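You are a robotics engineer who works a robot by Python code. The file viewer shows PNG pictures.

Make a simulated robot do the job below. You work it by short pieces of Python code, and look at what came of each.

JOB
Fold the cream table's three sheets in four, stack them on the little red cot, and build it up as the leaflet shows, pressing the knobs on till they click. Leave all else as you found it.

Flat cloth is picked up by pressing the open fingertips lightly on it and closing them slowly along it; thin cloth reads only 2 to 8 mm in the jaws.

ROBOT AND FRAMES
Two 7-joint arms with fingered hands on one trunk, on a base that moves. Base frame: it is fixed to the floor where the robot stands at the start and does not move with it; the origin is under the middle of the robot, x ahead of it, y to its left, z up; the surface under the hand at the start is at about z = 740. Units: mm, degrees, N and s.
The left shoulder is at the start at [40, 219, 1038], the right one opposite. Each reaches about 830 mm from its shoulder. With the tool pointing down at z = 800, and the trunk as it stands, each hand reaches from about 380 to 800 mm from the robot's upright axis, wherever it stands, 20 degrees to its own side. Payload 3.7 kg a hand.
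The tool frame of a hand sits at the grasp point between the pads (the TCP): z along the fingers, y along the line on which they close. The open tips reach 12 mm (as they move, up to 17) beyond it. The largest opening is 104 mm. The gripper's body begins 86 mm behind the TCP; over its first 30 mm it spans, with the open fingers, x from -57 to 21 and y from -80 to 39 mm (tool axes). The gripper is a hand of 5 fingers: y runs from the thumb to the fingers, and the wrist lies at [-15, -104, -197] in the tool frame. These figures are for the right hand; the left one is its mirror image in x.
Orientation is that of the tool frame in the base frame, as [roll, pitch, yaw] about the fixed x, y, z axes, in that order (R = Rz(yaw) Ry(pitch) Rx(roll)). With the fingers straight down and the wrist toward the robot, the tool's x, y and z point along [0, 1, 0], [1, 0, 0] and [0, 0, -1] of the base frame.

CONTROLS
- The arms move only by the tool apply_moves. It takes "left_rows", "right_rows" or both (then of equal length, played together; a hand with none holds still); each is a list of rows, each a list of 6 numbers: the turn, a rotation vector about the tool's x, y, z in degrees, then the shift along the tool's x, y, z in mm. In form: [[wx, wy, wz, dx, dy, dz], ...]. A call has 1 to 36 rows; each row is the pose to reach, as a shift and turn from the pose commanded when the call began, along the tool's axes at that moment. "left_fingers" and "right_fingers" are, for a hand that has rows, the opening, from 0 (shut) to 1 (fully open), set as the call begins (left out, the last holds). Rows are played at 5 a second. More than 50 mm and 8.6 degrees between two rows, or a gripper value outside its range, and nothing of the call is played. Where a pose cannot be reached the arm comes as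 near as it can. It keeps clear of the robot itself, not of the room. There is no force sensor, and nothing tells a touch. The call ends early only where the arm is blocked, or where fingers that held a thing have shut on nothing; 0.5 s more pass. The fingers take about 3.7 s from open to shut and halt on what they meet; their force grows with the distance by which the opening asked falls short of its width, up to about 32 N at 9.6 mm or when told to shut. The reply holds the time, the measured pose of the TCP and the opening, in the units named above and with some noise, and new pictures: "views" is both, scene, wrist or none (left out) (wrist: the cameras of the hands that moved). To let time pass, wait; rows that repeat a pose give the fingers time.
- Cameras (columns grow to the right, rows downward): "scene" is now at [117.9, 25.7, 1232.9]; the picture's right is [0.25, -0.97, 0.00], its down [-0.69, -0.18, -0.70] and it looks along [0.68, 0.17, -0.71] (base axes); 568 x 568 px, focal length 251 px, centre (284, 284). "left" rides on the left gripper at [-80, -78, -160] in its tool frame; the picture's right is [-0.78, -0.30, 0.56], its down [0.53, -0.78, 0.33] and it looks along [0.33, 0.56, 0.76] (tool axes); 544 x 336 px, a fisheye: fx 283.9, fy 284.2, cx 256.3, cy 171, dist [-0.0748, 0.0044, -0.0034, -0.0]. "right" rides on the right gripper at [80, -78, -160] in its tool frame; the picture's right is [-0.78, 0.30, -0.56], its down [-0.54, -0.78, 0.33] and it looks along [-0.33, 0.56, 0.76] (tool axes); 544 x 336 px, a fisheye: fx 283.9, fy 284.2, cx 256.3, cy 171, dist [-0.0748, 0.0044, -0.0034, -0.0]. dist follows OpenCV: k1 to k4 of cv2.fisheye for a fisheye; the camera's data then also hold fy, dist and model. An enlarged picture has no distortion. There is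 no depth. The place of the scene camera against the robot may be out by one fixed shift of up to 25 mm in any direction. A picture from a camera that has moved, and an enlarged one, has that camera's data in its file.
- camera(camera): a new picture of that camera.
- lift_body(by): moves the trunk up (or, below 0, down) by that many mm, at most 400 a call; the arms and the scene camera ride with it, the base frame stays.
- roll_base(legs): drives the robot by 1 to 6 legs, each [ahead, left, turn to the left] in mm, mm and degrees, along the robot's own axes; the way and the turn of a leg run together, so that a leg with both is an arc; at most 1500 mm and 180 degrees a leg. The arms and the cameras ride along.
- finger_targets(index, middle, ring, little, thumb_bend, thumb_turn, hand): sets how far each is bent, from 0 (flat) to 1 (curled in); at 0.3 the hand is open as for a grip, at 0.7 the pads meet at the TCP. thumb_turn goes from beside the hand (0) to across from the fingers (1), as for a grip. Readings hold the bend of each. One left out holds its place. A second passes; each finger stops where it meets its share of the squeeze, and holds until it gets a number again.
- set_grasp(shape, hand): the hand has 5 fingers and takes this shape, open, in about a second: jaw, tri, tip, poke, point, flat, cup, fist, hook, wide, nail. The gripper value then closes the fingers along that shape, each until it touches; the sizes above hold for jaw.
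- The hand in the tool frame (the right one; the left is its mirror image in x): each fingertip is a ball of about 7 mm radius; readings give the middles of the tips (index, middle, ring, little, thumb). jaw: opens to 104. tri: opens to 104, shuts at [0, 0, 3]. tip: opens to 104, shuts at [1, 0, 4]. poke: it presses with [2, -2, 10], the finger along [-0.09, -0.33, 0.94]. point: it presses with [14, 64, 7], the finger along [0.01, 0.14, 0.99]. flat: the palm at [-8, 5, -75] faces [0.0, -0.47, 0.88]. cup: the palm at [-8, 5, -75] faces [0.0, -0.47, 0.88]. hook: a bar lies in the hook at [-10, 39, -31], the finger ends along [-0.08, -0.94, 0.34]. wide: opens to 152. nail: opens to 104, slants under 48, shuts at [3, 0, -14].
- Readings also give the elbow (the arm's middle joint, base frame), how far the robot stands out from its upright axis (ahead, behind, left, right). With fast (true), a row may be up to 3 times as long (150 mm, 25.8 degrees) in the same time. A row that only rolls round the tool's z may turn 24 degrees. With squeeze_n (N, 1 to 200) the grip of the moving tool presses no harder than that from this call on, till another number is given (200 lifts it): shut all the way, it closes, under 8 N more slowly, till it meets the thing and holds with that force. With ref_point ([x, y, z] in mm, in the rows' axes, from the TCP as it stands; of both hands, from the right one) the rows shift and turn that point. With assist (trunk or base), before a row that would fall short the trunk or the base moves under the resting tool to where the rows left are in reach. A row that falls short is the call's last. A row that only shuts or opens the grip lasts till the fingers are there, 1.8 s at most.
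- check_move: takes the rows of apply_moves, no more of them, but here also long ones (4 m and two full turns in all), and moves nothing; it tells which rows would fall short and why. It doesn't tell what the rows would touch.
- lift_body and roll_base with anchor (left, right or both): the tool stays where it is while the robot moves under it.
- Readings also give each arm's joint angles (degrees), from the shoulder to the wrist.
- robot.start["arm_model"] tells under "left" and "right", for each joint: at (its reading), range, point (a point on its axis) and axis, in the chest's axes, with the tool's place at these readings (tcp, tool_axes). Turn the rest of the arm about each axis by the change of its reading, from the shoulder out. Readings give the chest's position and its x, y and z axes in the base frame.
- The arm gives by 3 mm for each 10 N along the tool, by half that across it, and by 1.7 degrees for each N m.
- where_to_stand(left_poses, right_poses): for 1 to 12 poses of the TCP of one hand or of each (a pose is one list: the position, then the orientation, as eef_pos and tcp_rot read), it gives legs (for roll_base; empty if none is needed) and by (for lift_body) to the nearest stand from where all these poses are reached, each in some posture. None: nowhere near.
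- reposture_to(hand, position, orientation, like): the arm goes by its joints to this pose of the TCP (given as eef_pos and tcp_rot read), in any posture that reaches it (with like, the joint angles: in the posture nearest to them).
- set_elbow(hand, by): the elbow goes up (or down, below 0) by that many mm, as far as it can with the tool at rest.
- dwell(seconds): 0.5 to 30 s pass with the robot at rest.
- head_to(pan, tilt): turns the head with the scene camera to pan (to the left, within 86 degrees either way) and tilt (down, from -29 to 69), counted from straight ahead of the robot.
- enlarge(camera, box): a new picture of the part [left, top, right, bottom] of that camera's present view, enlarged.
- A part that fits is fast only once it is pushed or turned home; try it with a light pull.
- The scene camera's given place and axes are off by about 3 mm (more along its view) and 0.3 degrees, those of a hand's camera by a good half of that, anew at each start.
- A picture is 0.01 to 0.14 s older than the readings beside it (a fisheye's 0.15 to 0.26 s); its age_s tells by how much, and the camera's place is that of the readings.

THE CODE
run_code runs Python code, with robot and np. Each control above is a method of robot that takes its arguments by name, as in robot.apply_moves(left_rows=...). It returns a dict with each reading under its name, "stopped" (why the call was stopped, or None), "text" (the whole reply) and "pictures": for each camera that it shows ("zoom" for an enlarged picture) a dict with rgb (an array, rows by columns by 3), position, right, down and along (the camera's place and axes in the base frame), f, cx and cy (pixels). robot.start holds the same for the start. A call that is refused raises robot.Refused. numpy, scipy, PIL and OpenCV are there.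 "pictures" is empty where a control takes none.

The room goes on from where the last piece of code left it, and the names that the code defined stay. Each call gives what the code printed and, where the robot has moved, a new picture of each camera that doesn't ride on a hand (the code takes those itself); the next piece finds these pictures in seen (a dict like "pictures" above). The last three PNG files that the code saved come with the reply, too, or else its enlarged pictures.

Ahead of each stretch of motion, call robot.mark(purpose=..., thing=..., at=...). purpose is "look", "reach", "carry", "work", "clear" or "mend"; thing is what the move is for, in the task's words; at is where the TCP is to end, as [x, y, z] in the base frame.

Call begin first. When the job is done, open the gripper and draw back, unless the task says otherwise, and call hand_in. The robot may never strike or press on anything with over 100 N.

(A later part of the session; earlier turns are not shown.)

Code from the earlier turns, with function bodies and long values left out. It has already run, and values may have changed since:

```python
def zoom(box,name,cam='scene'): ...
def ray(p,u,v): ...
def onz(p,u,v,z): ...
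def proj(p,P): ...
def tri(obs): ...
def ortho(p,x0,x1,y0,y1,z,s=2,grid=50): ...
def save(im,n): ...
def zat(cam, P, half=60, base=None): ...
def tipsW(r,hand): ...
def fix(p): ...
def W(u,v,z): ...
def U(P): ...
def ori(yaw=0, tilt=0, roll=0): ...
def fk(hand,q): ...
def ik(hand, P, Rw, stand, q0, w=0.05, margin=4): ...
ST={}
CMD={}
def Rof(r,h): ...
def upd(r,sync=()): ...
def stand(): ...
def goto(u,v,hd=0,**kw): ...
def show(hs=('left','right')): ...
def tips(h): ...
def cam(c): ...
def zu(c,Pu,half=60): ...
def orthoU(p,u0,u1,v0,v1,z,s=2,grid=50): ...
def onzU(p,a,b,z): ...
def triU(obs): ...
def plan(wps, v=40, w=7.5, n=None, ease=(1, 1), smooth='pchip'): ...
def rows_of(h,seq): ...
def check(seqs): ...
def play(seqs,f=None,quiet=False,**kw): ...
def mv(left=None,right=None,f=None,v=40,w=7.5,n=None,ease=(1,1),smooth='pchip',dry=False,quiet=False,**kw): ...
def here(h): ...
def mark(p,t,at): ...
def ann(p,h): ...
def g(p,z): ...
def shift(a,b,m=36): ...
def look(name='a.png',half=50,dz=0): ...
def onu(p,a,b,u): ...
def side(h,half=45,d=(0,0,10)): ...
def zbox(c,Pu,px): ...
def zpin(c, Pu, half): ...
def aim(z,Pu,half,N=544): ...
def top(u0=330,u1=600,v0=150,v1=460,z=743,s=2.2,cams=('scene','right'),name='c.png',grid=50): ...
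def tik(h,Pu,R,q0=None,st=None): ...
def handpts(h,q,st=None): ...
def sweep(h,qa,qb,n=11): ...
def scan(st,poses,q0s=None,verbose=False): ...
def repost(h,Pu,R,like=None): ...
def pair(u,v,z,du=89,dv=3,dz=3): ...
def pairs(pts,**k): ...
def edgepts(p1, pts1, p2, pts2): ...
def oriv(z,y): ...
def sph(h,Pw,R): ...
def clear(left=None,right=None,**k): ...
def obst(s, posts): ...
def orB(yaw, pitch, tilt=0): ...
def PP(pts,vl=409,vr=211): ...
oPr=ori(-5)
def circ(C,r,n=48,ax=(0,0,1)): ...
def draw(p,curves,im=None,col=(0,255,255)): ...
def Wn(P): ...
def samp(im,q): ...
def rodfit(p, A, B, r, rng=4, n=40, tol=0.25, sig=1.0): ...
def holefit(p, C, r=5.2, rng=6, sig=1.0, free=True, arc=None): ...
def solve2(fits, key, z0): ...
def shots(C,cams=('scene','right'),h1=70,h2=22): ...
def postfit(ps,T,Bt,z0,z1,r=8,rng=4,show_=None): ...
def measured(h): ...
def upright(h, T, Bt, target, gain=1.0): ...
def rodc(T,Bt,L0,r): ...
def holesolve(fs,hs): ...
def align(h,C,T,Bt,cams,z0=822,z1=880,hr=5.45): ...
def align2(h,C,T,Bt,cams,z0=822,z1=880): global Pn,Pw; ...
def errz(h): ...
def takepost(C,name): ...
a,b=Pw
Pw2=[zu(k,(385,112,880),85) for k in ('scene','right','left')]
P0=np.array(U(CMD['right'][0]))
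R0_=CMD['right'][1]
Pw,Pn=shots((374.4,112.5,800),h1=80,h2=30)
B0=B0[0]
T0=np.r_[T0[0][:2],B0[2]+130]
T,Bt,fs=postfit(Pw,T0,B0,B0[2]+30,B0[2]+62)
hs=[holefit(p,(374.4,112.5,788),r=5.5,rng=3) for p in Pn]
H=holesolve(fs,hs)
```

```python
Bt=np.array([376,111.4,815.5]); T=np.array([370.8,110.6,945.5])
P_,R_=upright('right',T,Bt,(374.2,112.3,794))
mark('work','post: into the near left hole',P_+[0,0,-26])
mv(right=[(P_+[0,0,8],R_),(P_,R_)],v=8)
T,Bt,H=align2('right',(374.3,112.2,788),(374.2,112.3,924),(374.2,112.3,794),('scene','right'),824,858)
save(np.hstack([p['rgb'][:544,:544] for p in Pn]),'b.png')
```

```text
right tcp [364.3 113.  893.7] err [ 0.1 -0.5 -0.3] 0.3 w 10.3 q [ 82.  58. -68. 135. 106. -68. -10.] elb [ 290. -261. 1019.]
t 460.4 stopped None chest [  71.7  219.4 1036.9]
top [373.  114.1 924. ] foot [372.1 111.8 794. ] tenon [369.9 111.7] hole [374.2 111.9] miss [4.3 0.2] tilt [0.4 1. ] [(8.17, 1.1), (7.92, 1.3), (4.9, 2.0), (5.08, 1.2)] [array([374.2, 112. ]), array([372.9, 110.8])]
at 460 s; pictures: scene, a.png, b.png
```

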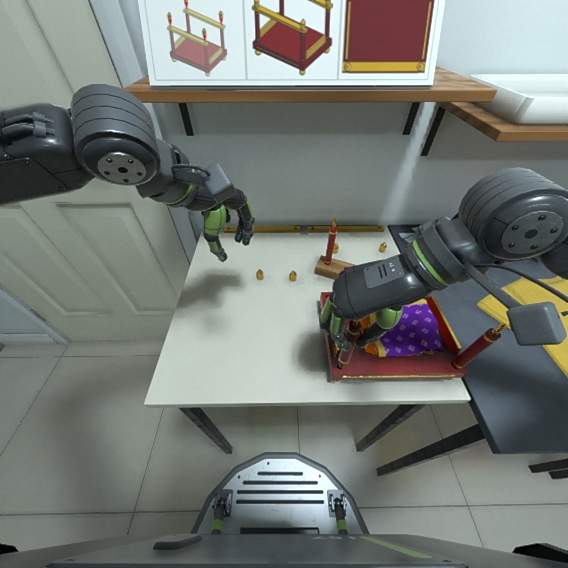

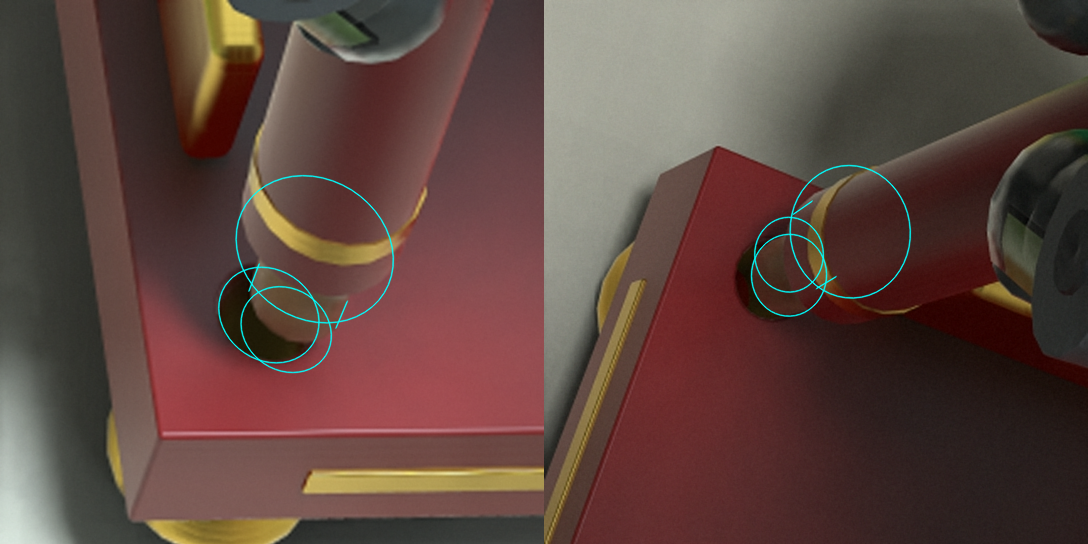

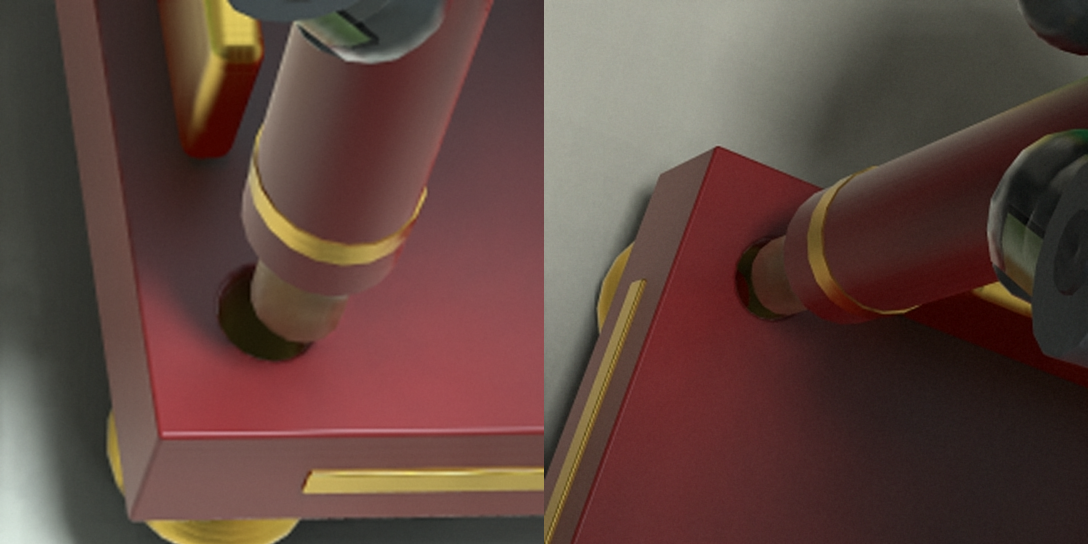

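```python
def shifted(p,d):
    q=dict(p); q['position']=np.array(p['position'],float)+W(d[0],d[1],d[2] if len(d)>2 else 0); return q
def align3(C,T,Bt,cams,z0,z1,seed=None,rng=1.8):
    global Pn,Pw
    Pw,Pn=shots(C,cams); C=np.array(C,float)
    def arc(p):
        d=(C-U(p['position']))[:2]; d/=np.linalg.norm(d); return lambda e:e[:,:2]@d<0.25
    hs=[]
    for i,p in enumerate(Pn):
        c0=C+(np.r_[seed[i],0] if seed else 0)
        h=holefit(p,c0,r=5.5,rng=1.6 if seed else 5,free=False,arc=arc(p)); d=C-h['C']; print(cams[i],'hole seen at',(-d[:2]).round(1),end='; ')
        Pn[i]=shifted(p,d); Pw[i]=shifted(Pw[i],d)
    T,Bt,fs=postfit(Pw,T,Bt,z0,z1); ax=(T-Bt)/np.linalg.norm(T-Bt)
    ft=[rodfit(p,Bt+ax*1.0,Bt+ax*8,4.85,rng=rng) for p in Pn]
    x,_=solve2(ft,0,Bt[2]+4.5); x=x-ax[:2]*4.5
    print('foot',Bt.round(1),'tenon',x.round(1),'miss',(C[:2]-x).round(1),'tilt',np.degrees((T-Bt)[:2]/(T-Bt)[2]).round(1),[(round(float(f['r']),2),round(float(f['s']),1)) for f in fs+ft])
    B2=np.r_[x,Bt[2]]; T2=T+B2-Bt
    save(np.hstack([draw(p,[circ(C,5.5)]+f['cur']+[rodc(T2,B2,0,4.85),rodc(T2,B2,20,8.15)])[:544,:544] for p,f in zip(Pn,ft)]),'a.png')
    return T2,B2
C=np.array([374.3,112.1,788])
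hr=onzU(Pn[1],232,279,788); print(hr)
pr=shifted(Pn[1],C-hr); B0=triU([(Pn[0],297,299),(pr,243,281)]); print(B0)
T,Bt=align3(C,B0[0]+[0,0,130],B0[0],('scene','right'),824,856,seed=[(0,0),tuple((hr-C)[:2])])
```

```text
[371.3458614  109.53807114 788.        ]
(array([373. , 110.4, 795.6]), [0.4, 0.4])
scene hole seen at [-0.1 -0.1]; right hole seen at [-1.4 -1.3]; foot [374.4 111.  795.6] tenon [373.  111.7] miss [1.3 0.4] tilt [-0.6  1.4] [(8.15, 1.3), (8.13, 1.7), (4.95, 1.7), (4.94, 0.9)]
at 460 s; pictures: a.png
```

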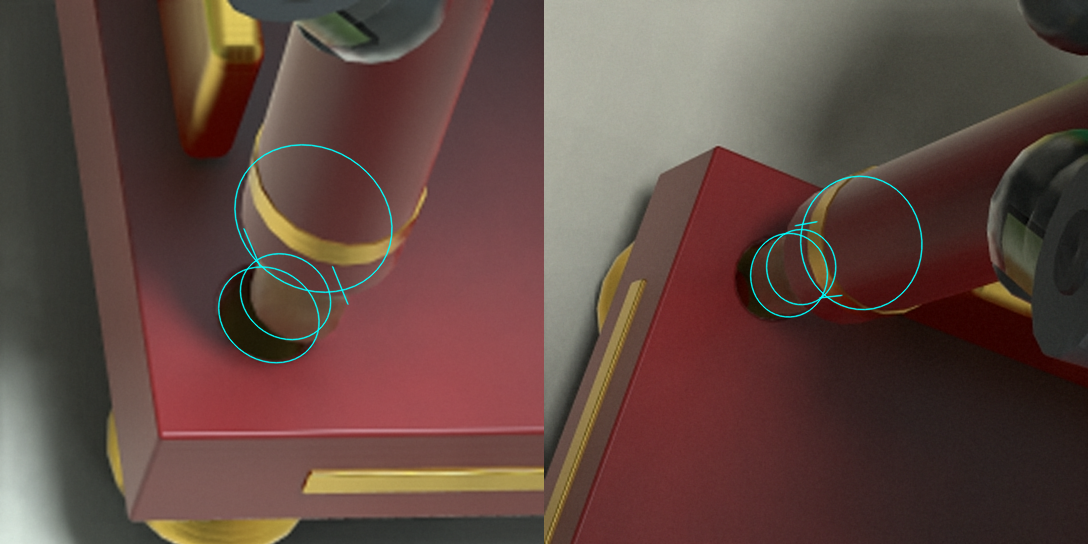

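```python
P0=np.array(U(CMD['right'][0]))+[1.3,1.7,-5]; R0_=CMD['right'][1]
mv(right=[(P0,R0_)],n=3)
def near(C,cams=('scene','right'),half=14):
    global Pn
    Pn=[zu(k,(C[0],C[1],C[2]+3),half) for k in cams]
    save(np.hstack([p['rgb'][:544,:544] for p in Pn]),'b.png')
near(C)
```

```text
right tcp [365.4 114.7 889.2] err [-0.1 -0.6  0.2] 0.3 w 10.3 q [ 81.  58. -68. 134. 105. -68. -10.] elb [ 291. -259. 1017.]
t 461.2 stopped None chest [  71.6  219.4 1036.9]
at 461 s; pictures: scene, b.png
```

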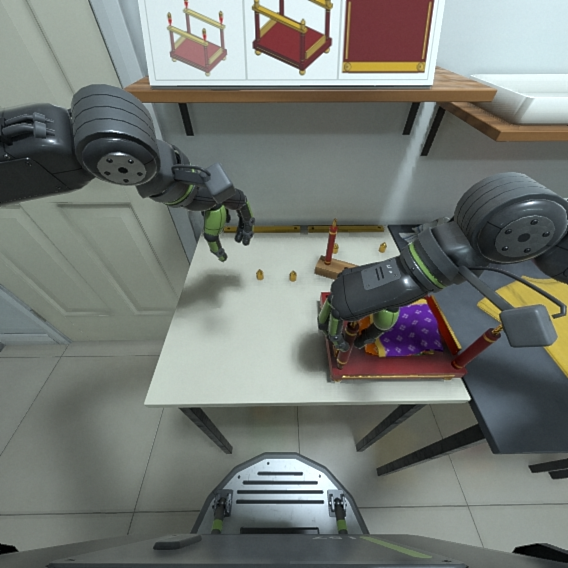

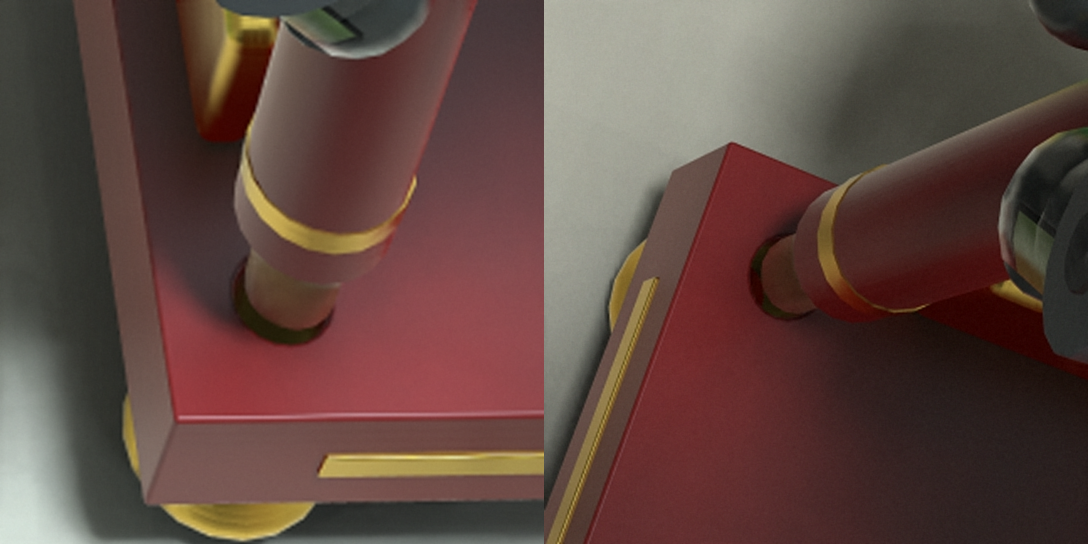

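```python
mv(right=[(P0+[0,0,-6],R0_)],n=3,ease=(0,0))
if errz('right')<1.3:
    mv(right=[(P0+[0,0,-26],R0_)],v=7,ease=(0,1))
near(C)
```

```text
right tcp [365.9 115.  882.9] err [ 0.5 -0.2 -0.1] 0.3 w 10.3 q [ 80.  58. -68. 135. 104. -67. -10.] elb [ 290. -260. 1014.]
t 462.2 stopped None chest [  71.7  219.4 1036.9]
right tcp [365.4 114.9 863.3] err [-0.1 -0.4  0.3] 0.3 w 9.9 q [ 77.  59. -70. 135. 100. -66. -11.] elb [ 287. -262. 1005.]
t 463.7 stopped None chest [  71.5  219.5 1037. ]
at 464 s; pictures: scene, b.png
```

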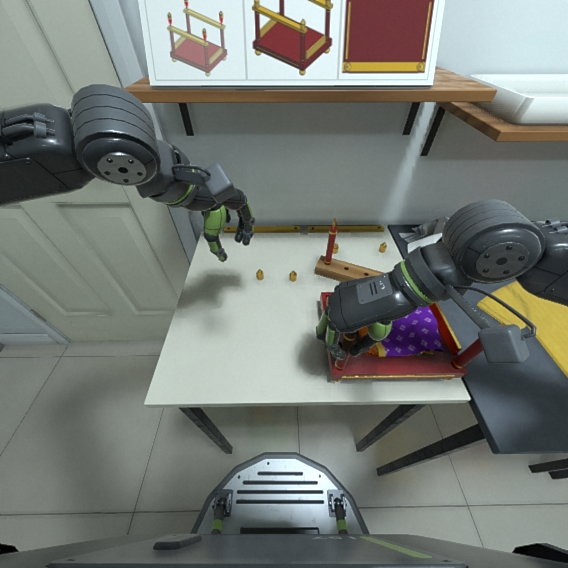

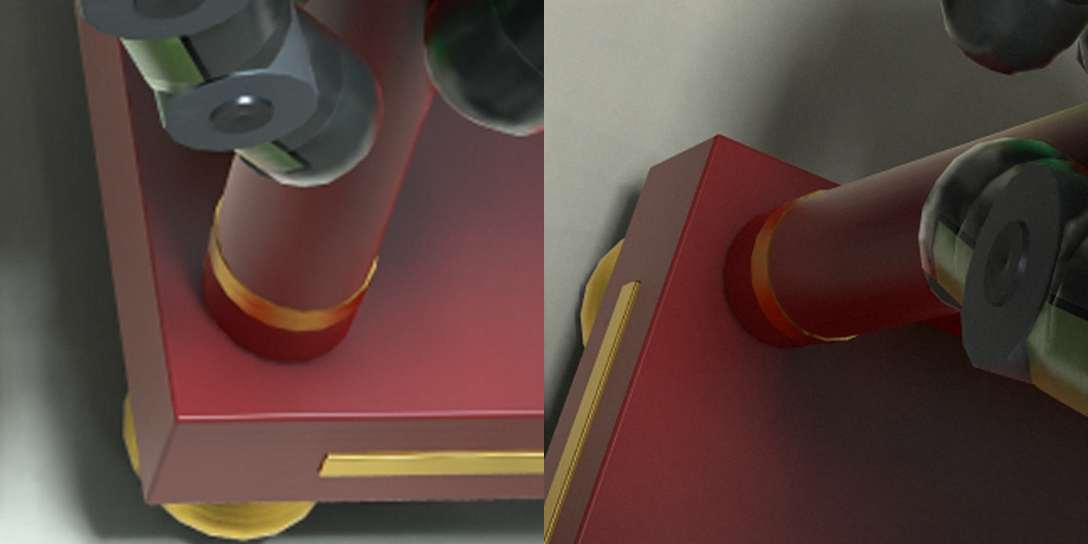

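```python
mark('clear','post (near left)',P0+[0,0,55])
mv(right=[(P0+[1,0,-27],R0_)],f=36,n=3,quiet=True)
POSTS=[(657.6,100.2,895,9),(377.3,-95.6,913,9),(537,-93.2,913,9),(374.3,112.1,913,9)]
R=[(P0+[3,0,20],R0_),(P0+[12,0,56],R0_),((520,100,952),ori(40)),((654,98,930),oPr)]
s=clear(None,R); obst(s,POSTS); r=mv(right=R,dry=True)
assert 'every row' in r['text']
mv(right=R[:2],v=25,ease=(1,0),quiet=True)
mark('reach','post (last)',(654,98,930))
mv(right=R[2:],ease=(0,1))
b=zu('right',(657,100,875),40)
hf=holefit(b,(657.6,100.2,880.6),r=8.2,rng=4); print(hf['C'],hf['r'])
save(draw(b,hf['cur']),'b.png'); save(zu('scene',(455,10,850),150)['rgb'],'a.png')
```

```text
hand-hand [149, 132, 111, 106, 109, 117, 121, 117, 116, 112, 100, 93, 93, 100, 89, 85, 84]
right posts [-15, -16, 3, 24, 42, 60, 79, 94, 111, 106, 86, 67, 50, 35, 21, 14, 12] shelf 18
17 rows
every row is in reach
right fingertips at the last pose, as now bent (base frame): [[664.0, 182.0, 926.0], [664.0, 165.0, 926.0], [632.0, 147.0, 986.0], [632.0, 135.0, 992.0], [613.0, 172.0, 927.0]]
right tcp [654.   98.1 929.7] err [ 0.   0.1 -0.3] 0.4 w 37.0 q [ 96.  31. -81.  91.  62. -86.  64.] elb [ 390. -147. 1069.]
t 470.1 stopped None chest [  72.4  219.9 1036.2]
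[660.86545727  99.87217923 880.6       ] 8.329678830381994
at 470 s; pictures: scene, b.png, a.png
```

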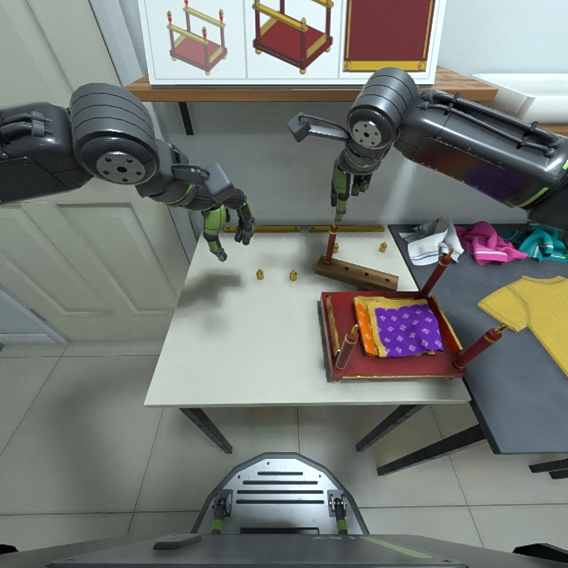

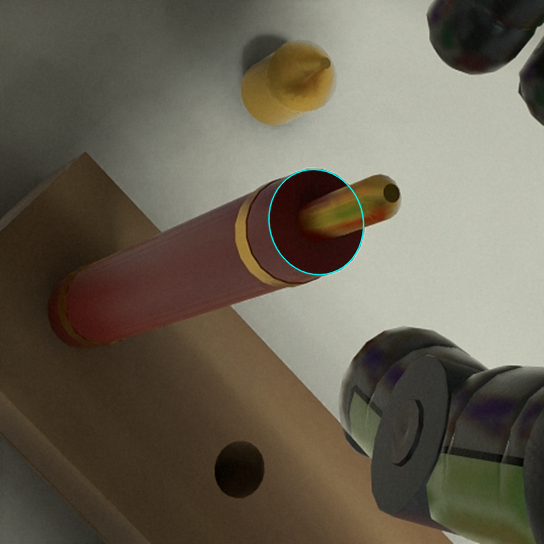

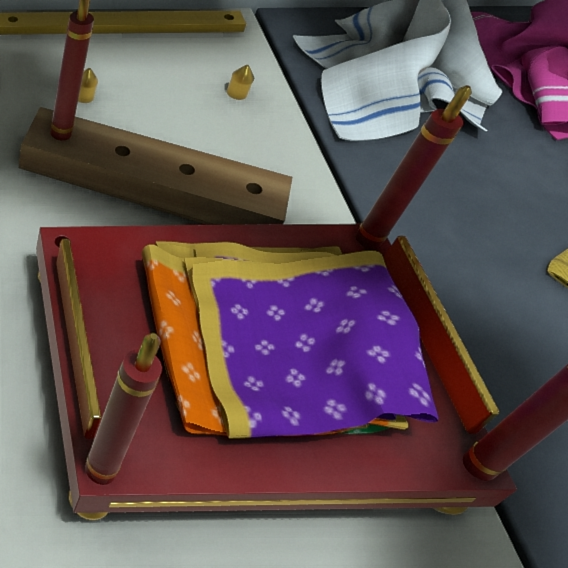

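```python
G=takepost(hf['C']+[-0.5,-0.6,0],'post (last)')
w=ST['right_gripper_width']; assert 10<w<15.5
POSTS=[(377.3,-95.6,913,9),(537,-93.2,913,9),(374.3,112.1,913,9)]
oFL=ori(90)
R=[(G+[0,0,40],oPr),((635,104,925),ori(10)),((572,112,932),ori(68)),((542,114.5,916),oFL)]
s=clear(None,R); obst(s,POSTS); r=mv(right=R,dry=True)
assert 'every row' in r['text']
mark('carry','post: to the far left hole',R[-1][0])
mv(right=R[:1],v=16,ease=(1,0),quiet=True)
mv(right=R[1:],v=30,ease=(0,1))
print(ST['right_fingertips'])
Pw,Pn=shots((535,114.5,792),('scene','right','left'))
save(np.vstack([np.hstack([p['rgb'][:544,:544] for p in Pw]),np.hstack([p['rgb'][:544,:544] for p in Pn])]),'a.png')
```

```text
right tcp [659.3 101.  863.9] err [-0.1  0.1 -0.1] 0.3 w 11.5 q [ 90.  31. -85.  92.  57. -80.  67.] elb [ 391. -148. 1039.]
t 474.0 stopped None chest [  72.5  220.  1035.5]
[[9.2, 8.8, 3.0], [-8.9, 11.9, 4.1], [-24.8, -5.6, -64.7], [-37.0, -6.7, -69.7], [0.3, -13.0, 2.0]]
hand-hand [58, 70, 79, 89, 101, 107, 111, 118, 119, 111, 105, 99, 94, 91, 91, 91, 90]
right posts [169, 180, 186, 182, 176, 171, 167, 163, 159, 156, 153, 151, 149, 146, 143, 141, 141] shelf 25
17 rows
every row is in reach
right fingertips at the last pose, as now bent (base frame): [[516.0, 184.0, 913.0], [533.0, 189.0, 912.0], [551.0, 174.0, 981.0], [563.0, 174.0, 986.0], [527.0, 163.0, 914.0]]
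right tcp [542.1 114.4 915.9] err [ 0.1 -0.1 -0.1] 0.1 w 11.5 q [ 85.  40. -68.  92. 110. -80. -38.] elb [ 363. -191. 1022.]
t 478.5 stopped None chest [  72.4  219.6 1036.5]
[[8.1, 9.4, 1.9], [-8.9, 11.9, 4.1], [-24.9, -4.0, -65.4], [-37.0, -6.7, -69.7], [0.3, -13.0, 2.0]]
at 479 s; pictures: scene, a.png
```

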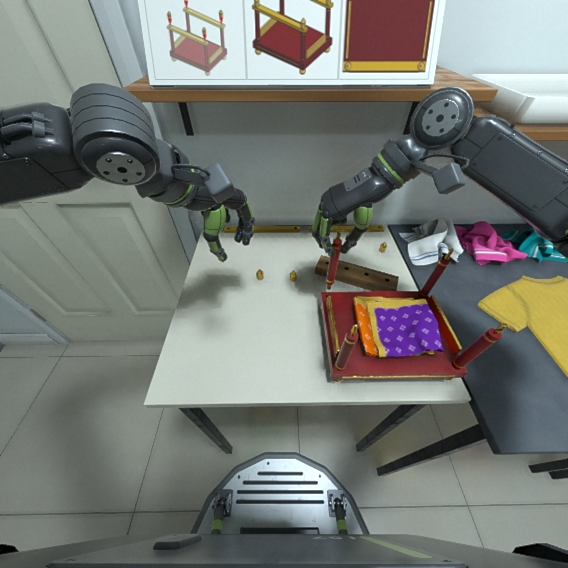

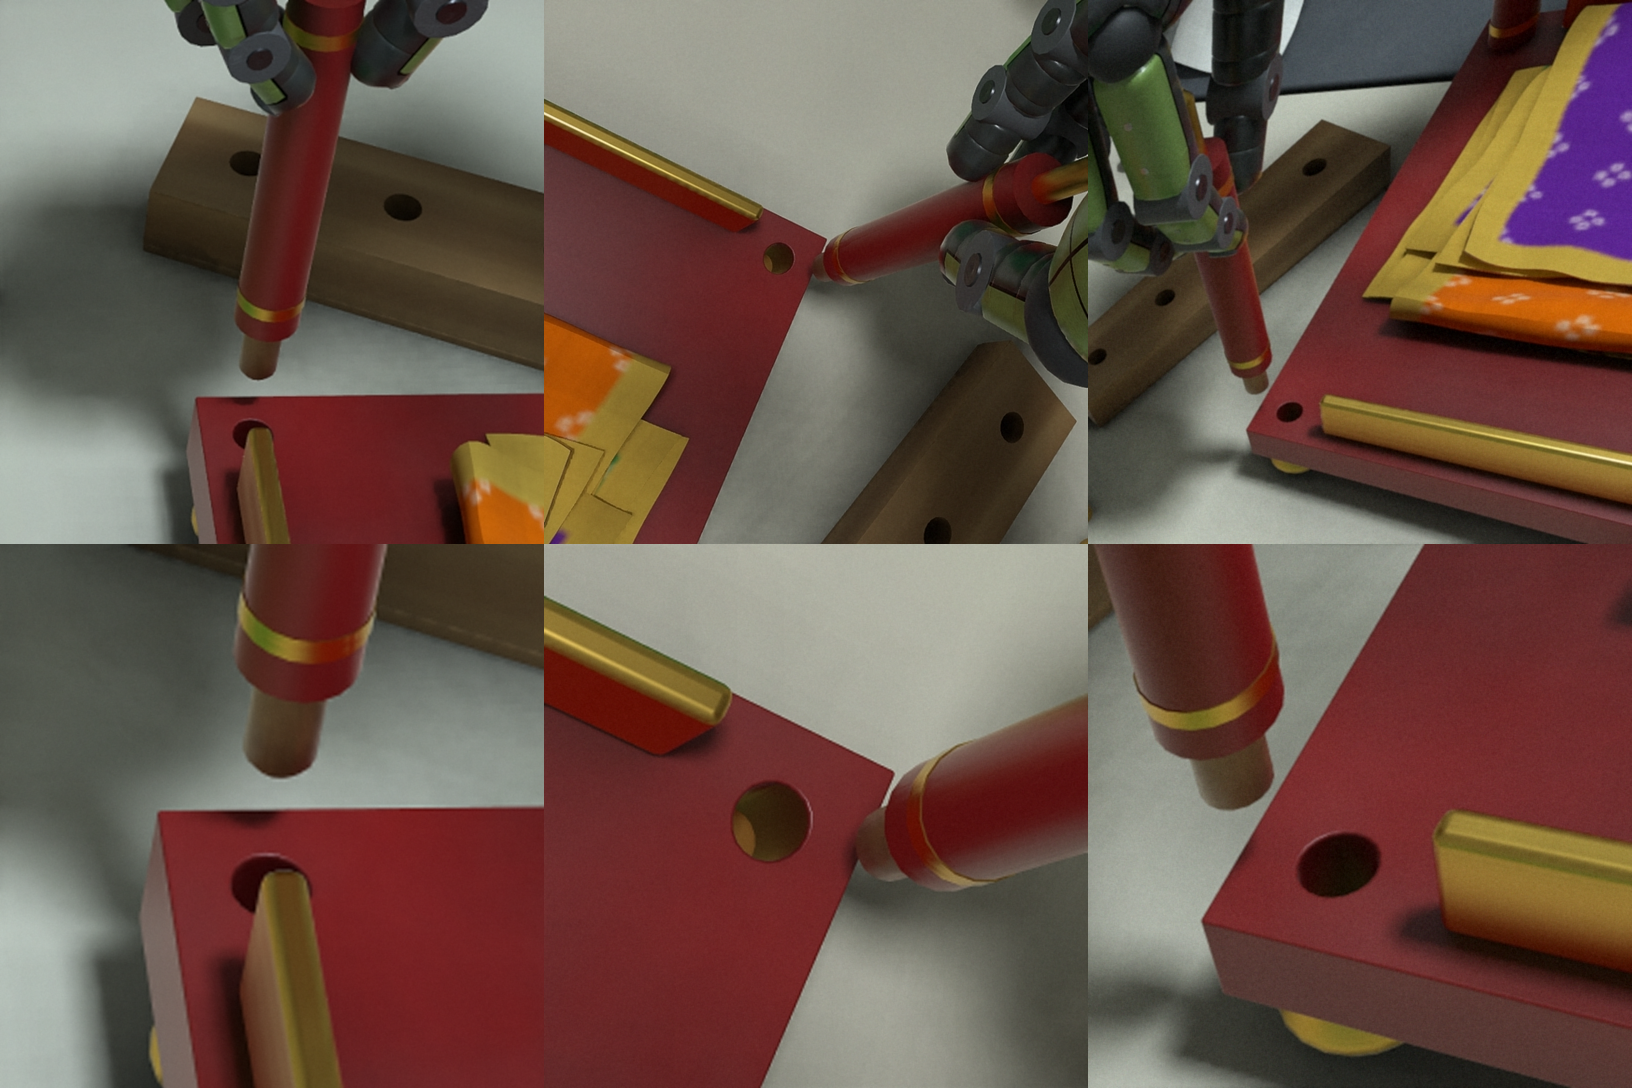

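```python
def tie(ps,pts,C,extra=()):
    out=[];ex=[]
    for i,(p,xy) in enumerate(zip(ps,pts)):
        d=np.array(C)-onzU(p,*xy,C[2]); print((-d[:2]).round(1),end=' '); out.append(shifted(p,d))
        if extra: ex.append(shifted(extra[i],d))
    return (out,ex) if extra else out
C=np.array([534.4,114.5,788])
Q,Qw=tie(Pn,[(271,340),(227,277),(251,320)],C,Pw)
B0=triU([(Q[0],281,206),(Q[1],347,301),(Q[2],148,235)]); print(B0); B0=B0[0]
T,Bt,fs=postfit(Qw,np.r_[B0[:2]+[-2,0],B0[2]+130],B0,B0[2]+30,B0[2]+72); print(T.round(1),Bt.round(1),np.degrees((T-Bt)[:2]/130).round(1),[(round(f['r'],2),round(f['s'],1)) for f in fs])
save(np.hstack([draw(p,f['cur']+[rodc(T,Bt,0,4.85),rodc(T,Bt,130,8.2)])[:544,:544] for p,f in zip(Qw,fs)]),'a.png')
```

```text
[ 0.2 -0.2] [-2.3 -1.6] [ 2.8 -0.6] (array([547. , 114. , 803.8]), [1.5, 0.7, 1.4])
[546.2 114.5 933.8] [546.8 115.4 803.8] [-0.3 -0.4] [(np.float64(8.24), np.float64(2.1)), (np.float64(8.0), np.float64(2.1)), (np.float64(8.1), np.float64(1.8))]
at 479 s; pictures: a.png
```

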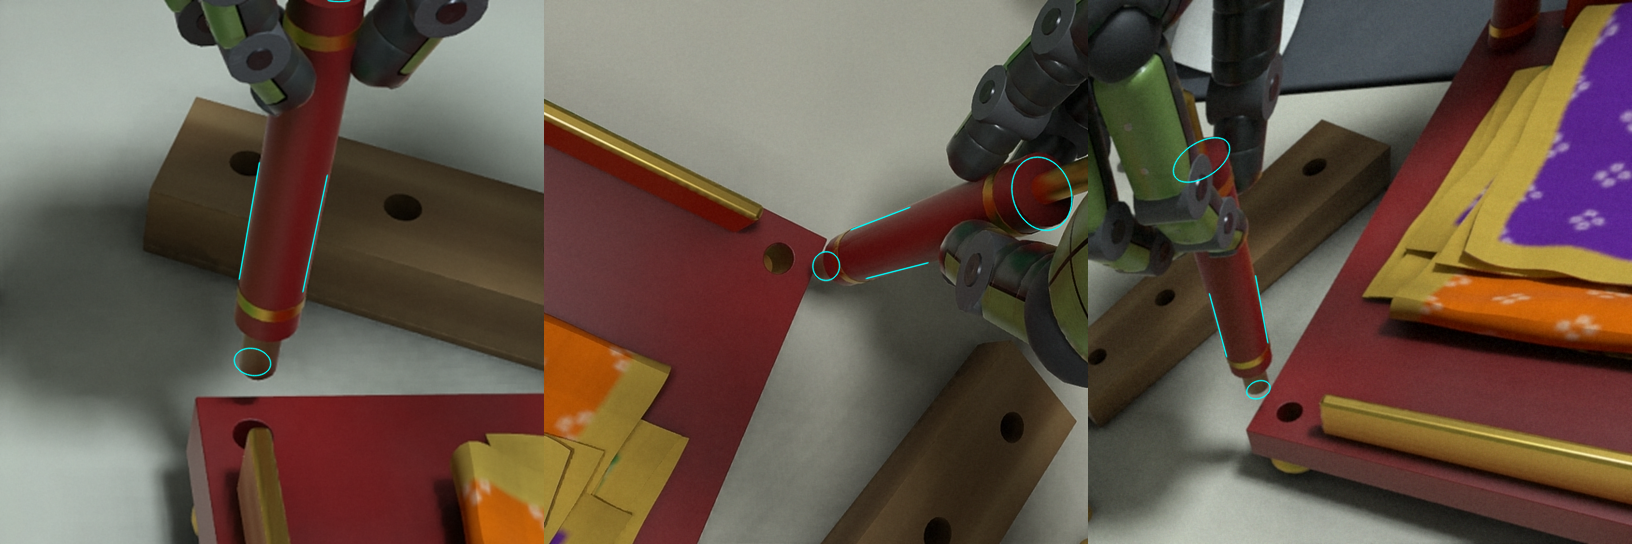

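```python
P0=np.array(U(CMD['right'][0]))+[-12.4,0.3,-11]; R0_=CMD['right'][1]
mark('work','post: into the far left hole',P0+[0,0,-26])
mv(right=[(P0+[0.5,0,5],R0_),(P0,R0_)],v=7)
near(C,('scene','right','left'))
```

```text
right tcp [529.7 115.  904.7] err [ 0.1  0.2 -0.3] 0.1 w 11.0 q [ 83.  42. -68.  96. 109. -78. -36.] elb [ 357. -198. 1015.]
t 480.2 stopped None chest [  72.4  219.6 1036.5]
at 480 s; pictures: scene, b.png
```

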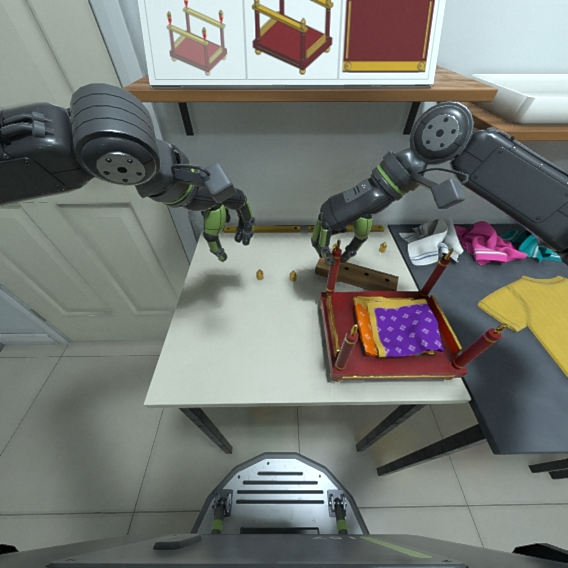

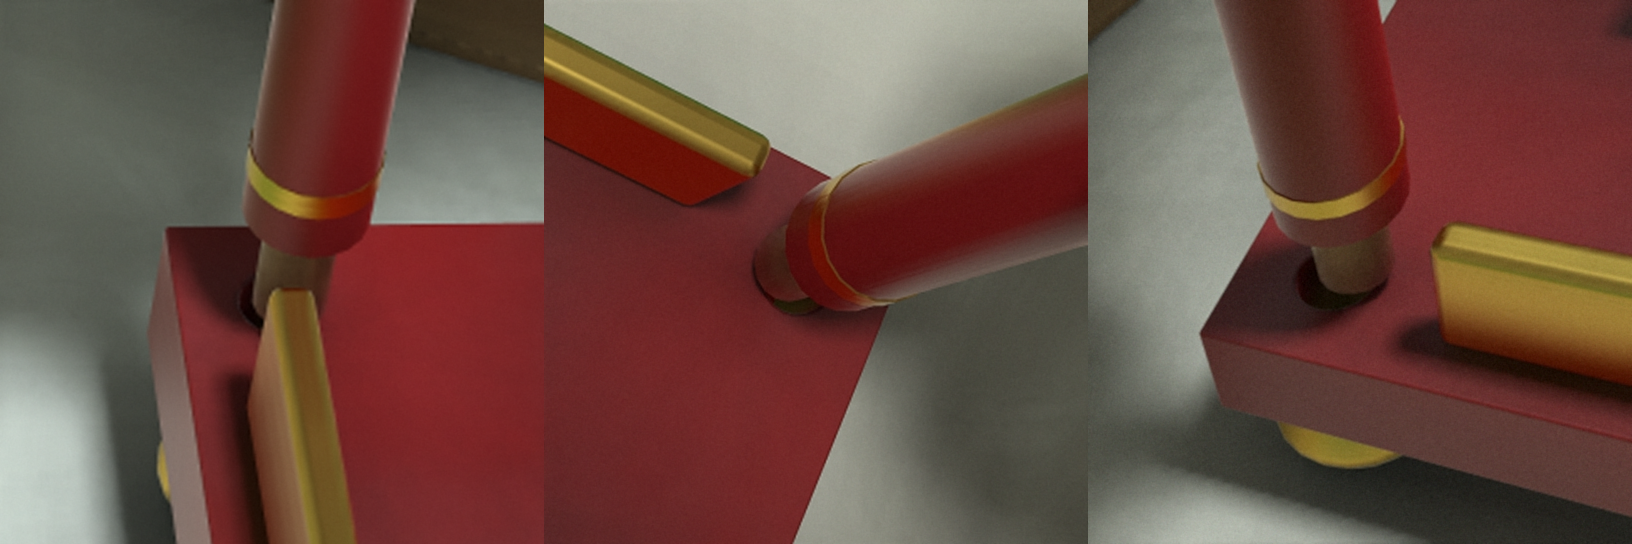

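```python
Q=tie(Pn,[(278,302),(797-544,275),(1341-1088,278)],C)
B0=triU([(Q[0],289,297),(Q[1],790-544,266),(Q[2],1354-1088,264)]); print(B0); B0=B0[0]
save(np.hstack([draw(p,[circ(C,5.5),circ(B0,4.85)])[:544,:544] for p in Q]),'b.png')
```

```text
[-0.2 -0.1] [-1.6 -1.2] [ 2.2 -0.4] (array([532. , 114. , 792.1]), [0.1, 0.3, 0.3])
at 480 s; pictures: b.png
```

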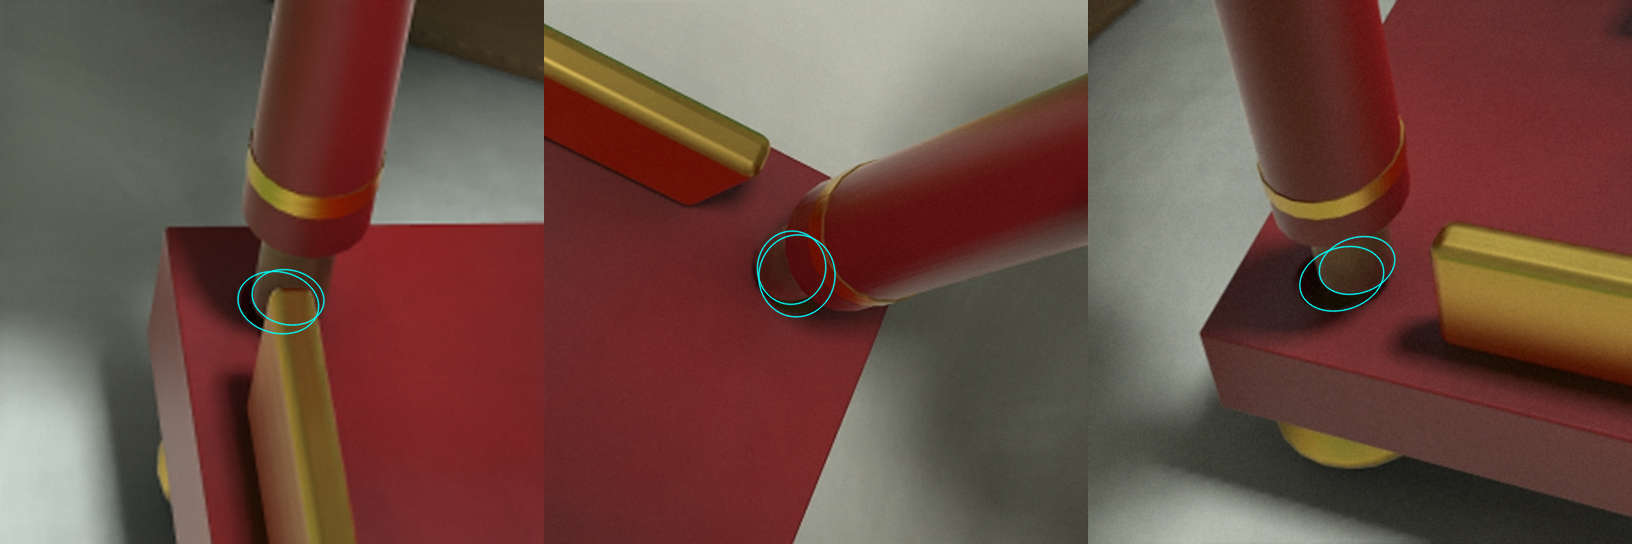

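```python
P0=P0+[2.4,0.5,-2]
mv(right=[(P0,R0_)],n=2,ease=(0,0))
near(C,('scene','right','left'))
```

```text
right tcp [532.6 115.4 903. ] err [0.6 0.1 0. ] 0.1 w 11.5 q [ 83.  42. -68.  95. 108. -78. -37.] elb [ 358. -197. 1014.]
t 481.1 stopped None chest [  72.4  219.6 1036.5]
at 481 s; pictures: scene, b.png
```

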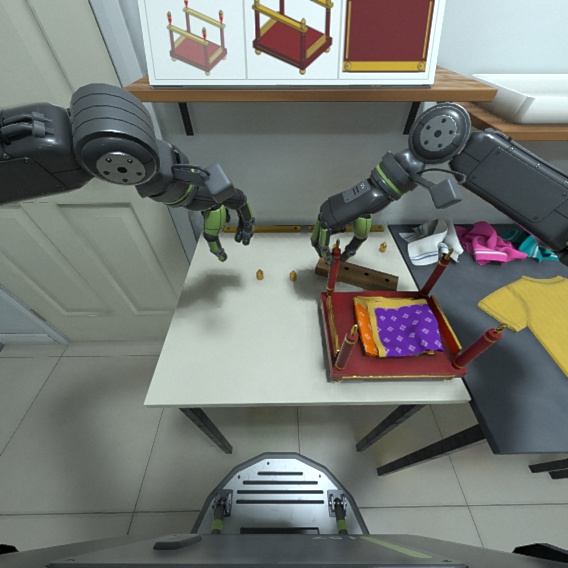

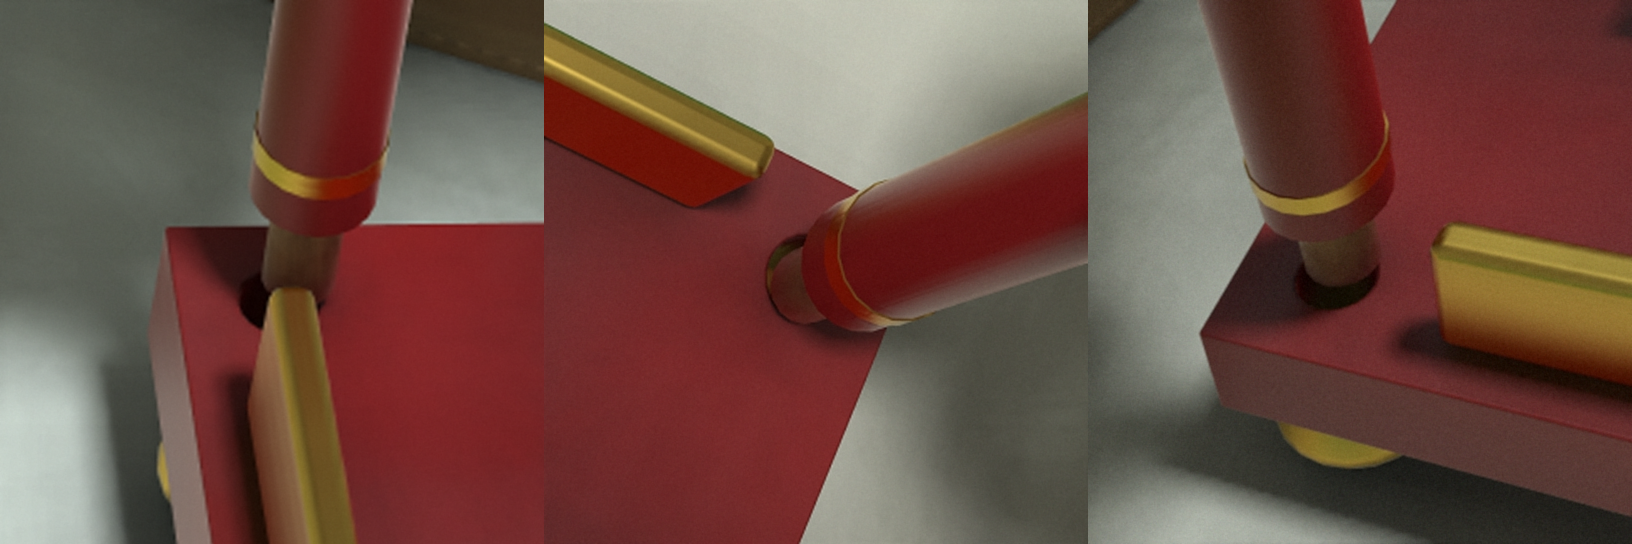

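```python
Q=tie(Pn,[(278,302),(805-544,276),(1341-1088,278)],C)
B0=triU([(Q[0],297,272),(Q[1],809-544,287),(Q[2],1341-1088,257)]); print(B0); B0=B0[0]
save(np.hstack([draw(p,[circ(C,5.5),circ(B0,4.85)])[:544,:544] for p in Q]),'b.png')
```

```text
[-0.2 -0. ] [-0.5 -0.9] [ 2.2 -0.4] (array([534.8, 112.7, 792.4]), [1.0, 0.7, 0.8])
at 481 s; pictures: b.png
```

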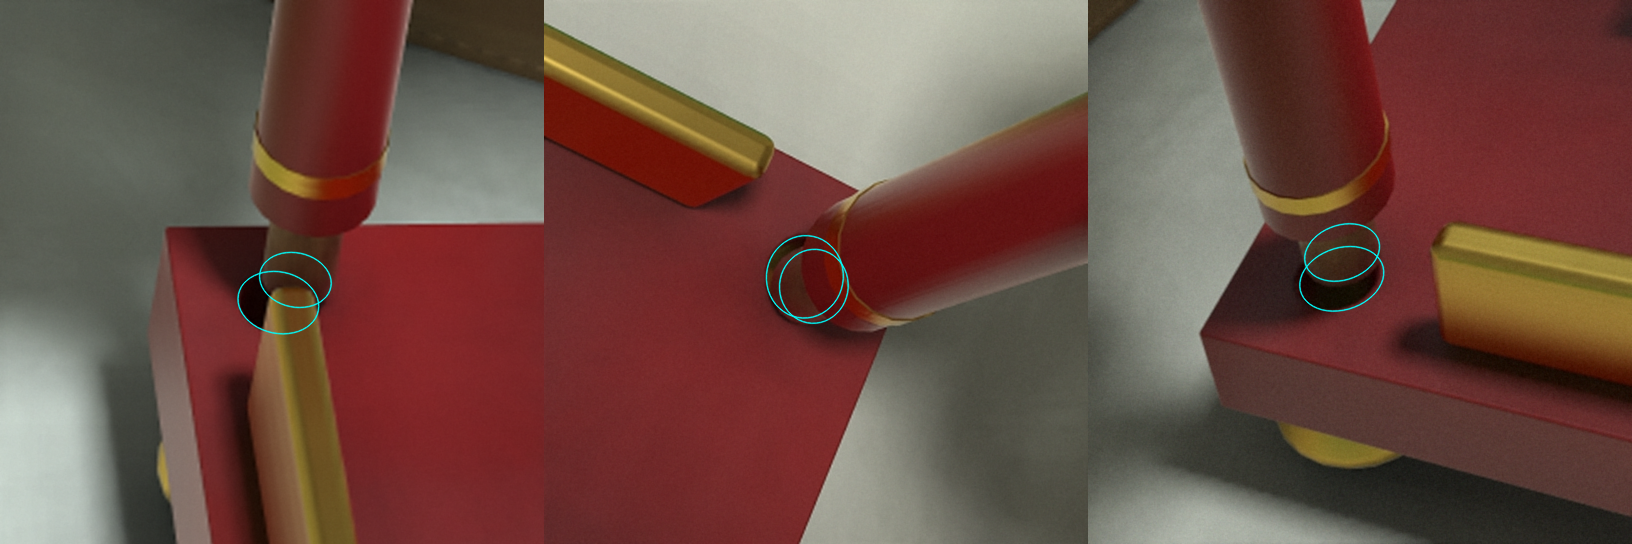

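```python
P0=P0+[-0.3,1.4,-1.8]
mv(right=[(P0,R0_)],n=3,ease=(0,1))
near(C,('scene','right','left'))
```

```text
right tcp [532.2 116.4 902. ] err [ 0.5 -0.3  0.8] 0.1 w 11.0 q [ 83.  42. -68.  95. 108. -78. -37.] elb [ 358. -197. 1014.]
t 482.2 stopped None chest [  72.4  219.6 1036.5]
at 482 s; pictures: scene, b.png
```

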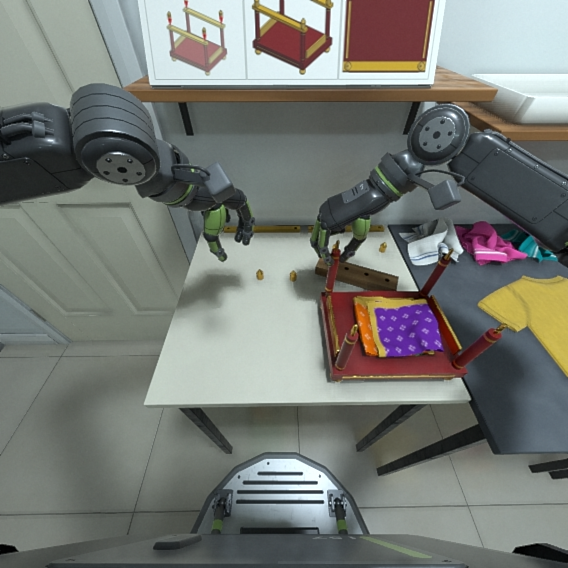

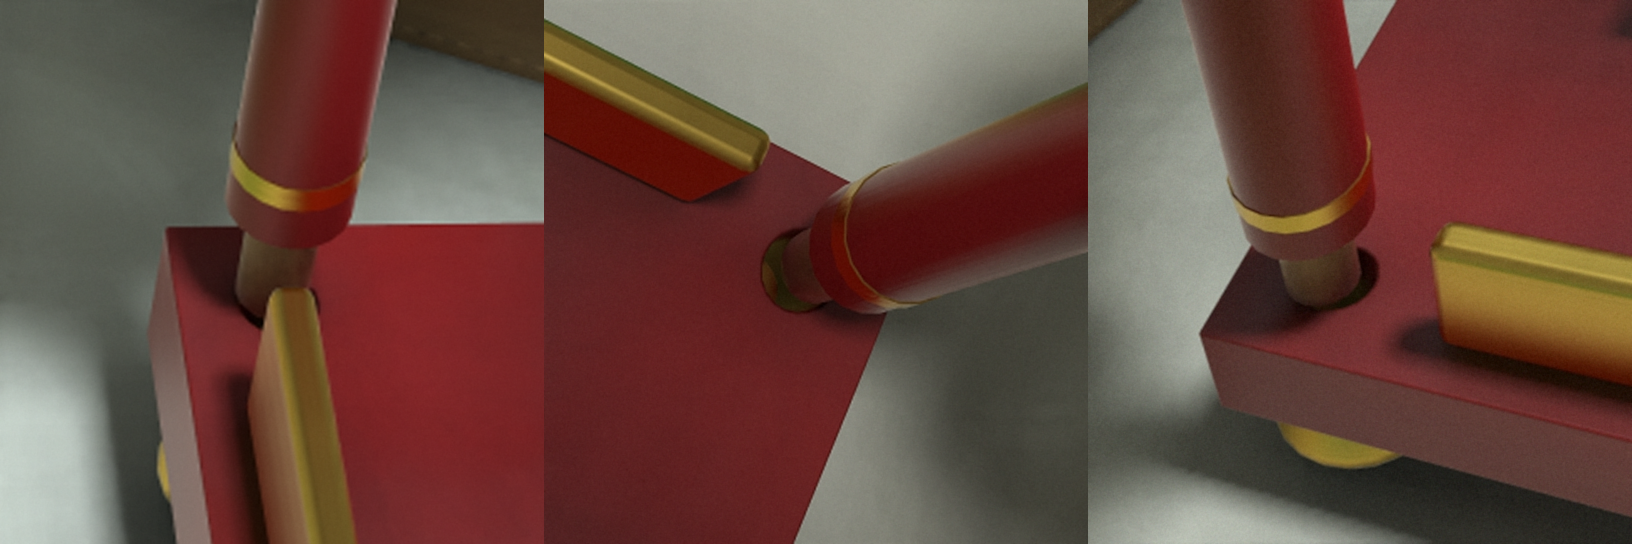

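```python
Q=tie(Pn,[(278,302),(802-544,271),(1341-1088,278)],C)
B0=triU([(Q[0],273,292),(Q[1],818-544,268),(Q[2],1322-1088,279)]); print(B0); B0=B0[0]
d_=C[:2]-B0[:2]; print(d_)
P0=P0+[d_[0],d_[1],-0.6]
mv(right=[(P0,R0_)],n=4,ease=(0,0))
near(C,('scene','right','left'))
```

```text
[-0.3 -0. ] [-1.1 -0.6] [ 2.2 -0.4] (array([536.3, 115.4, 788.3]), [0.5, 0.3, 0.4])
[-1.9 -0.9]
right tcp [530.1 116.2 900.5] err [ 0.3  0.4 -0.1] 0.1 w 12.7 q [ 83.  42. -68.  96. 108. -78. -36.] elb [ 357. -198. 1013.]
t 483.2 stopped None chest [  72.4  219.6 1036.5]
at 483 s; pictures: scene, b.png
```

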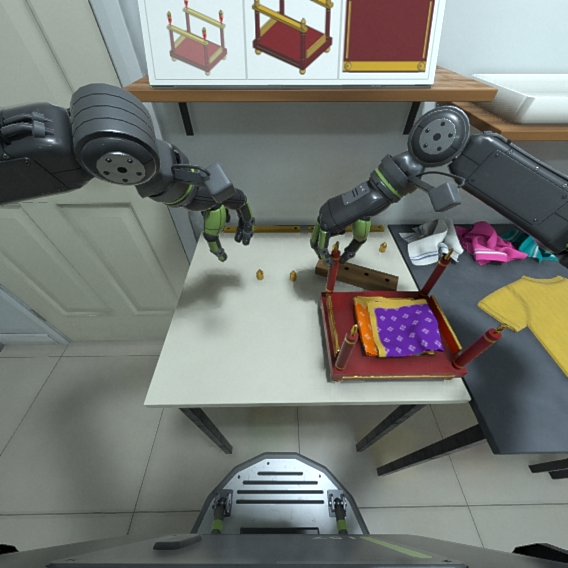

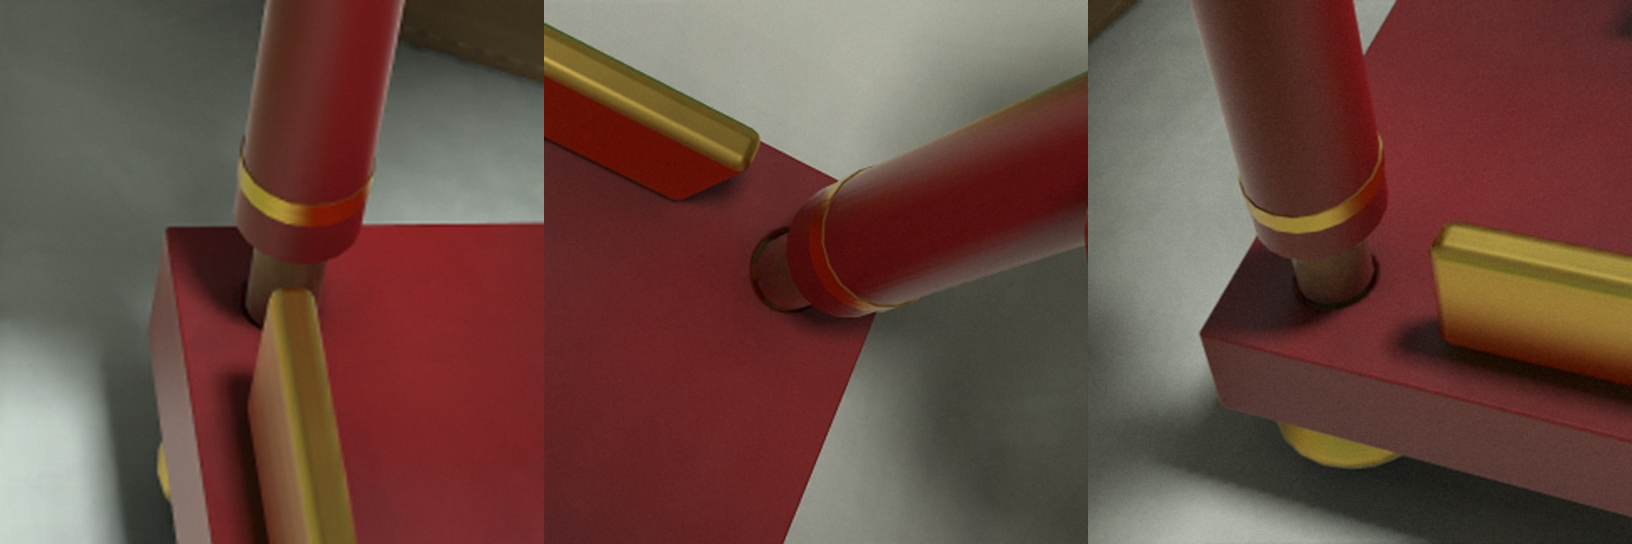

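```python
mv(right=[(P0+[0,0,-5],R0_)],n=2,ease=(0,0))
if errz('right')<1.3:
    mv(right=[(P0+[0,0,-22],R0_)],v=7,ease=(0,1))
near(C,('scene','right','left'))
save(zu('scene',(830,150,760),330)['rgb'],'a.png')
```

```text
right tcp [530.1 115.9 895.5] err [ 0.3  0.1 -0.1] 0.2 w 12.7 q [ 82.  42. -68.  96. 108. -77. -37.] elb [ 357. -198. 1010.]
t 483.9 stopped None chest [  72.4  219.6 1036.5]
right tcp [530.3 115.8 880.6] err [0.5 0.  2. ] 0.1 w 13.1 q [ 82.  43. -71.  97. 108. -75. -38.] elb [ 354. -201. 1008.]
t 485.2 stopped None chest [  72.   219.7 1034.7]
at 485 s; pictures: scene, b.png, a.png
```

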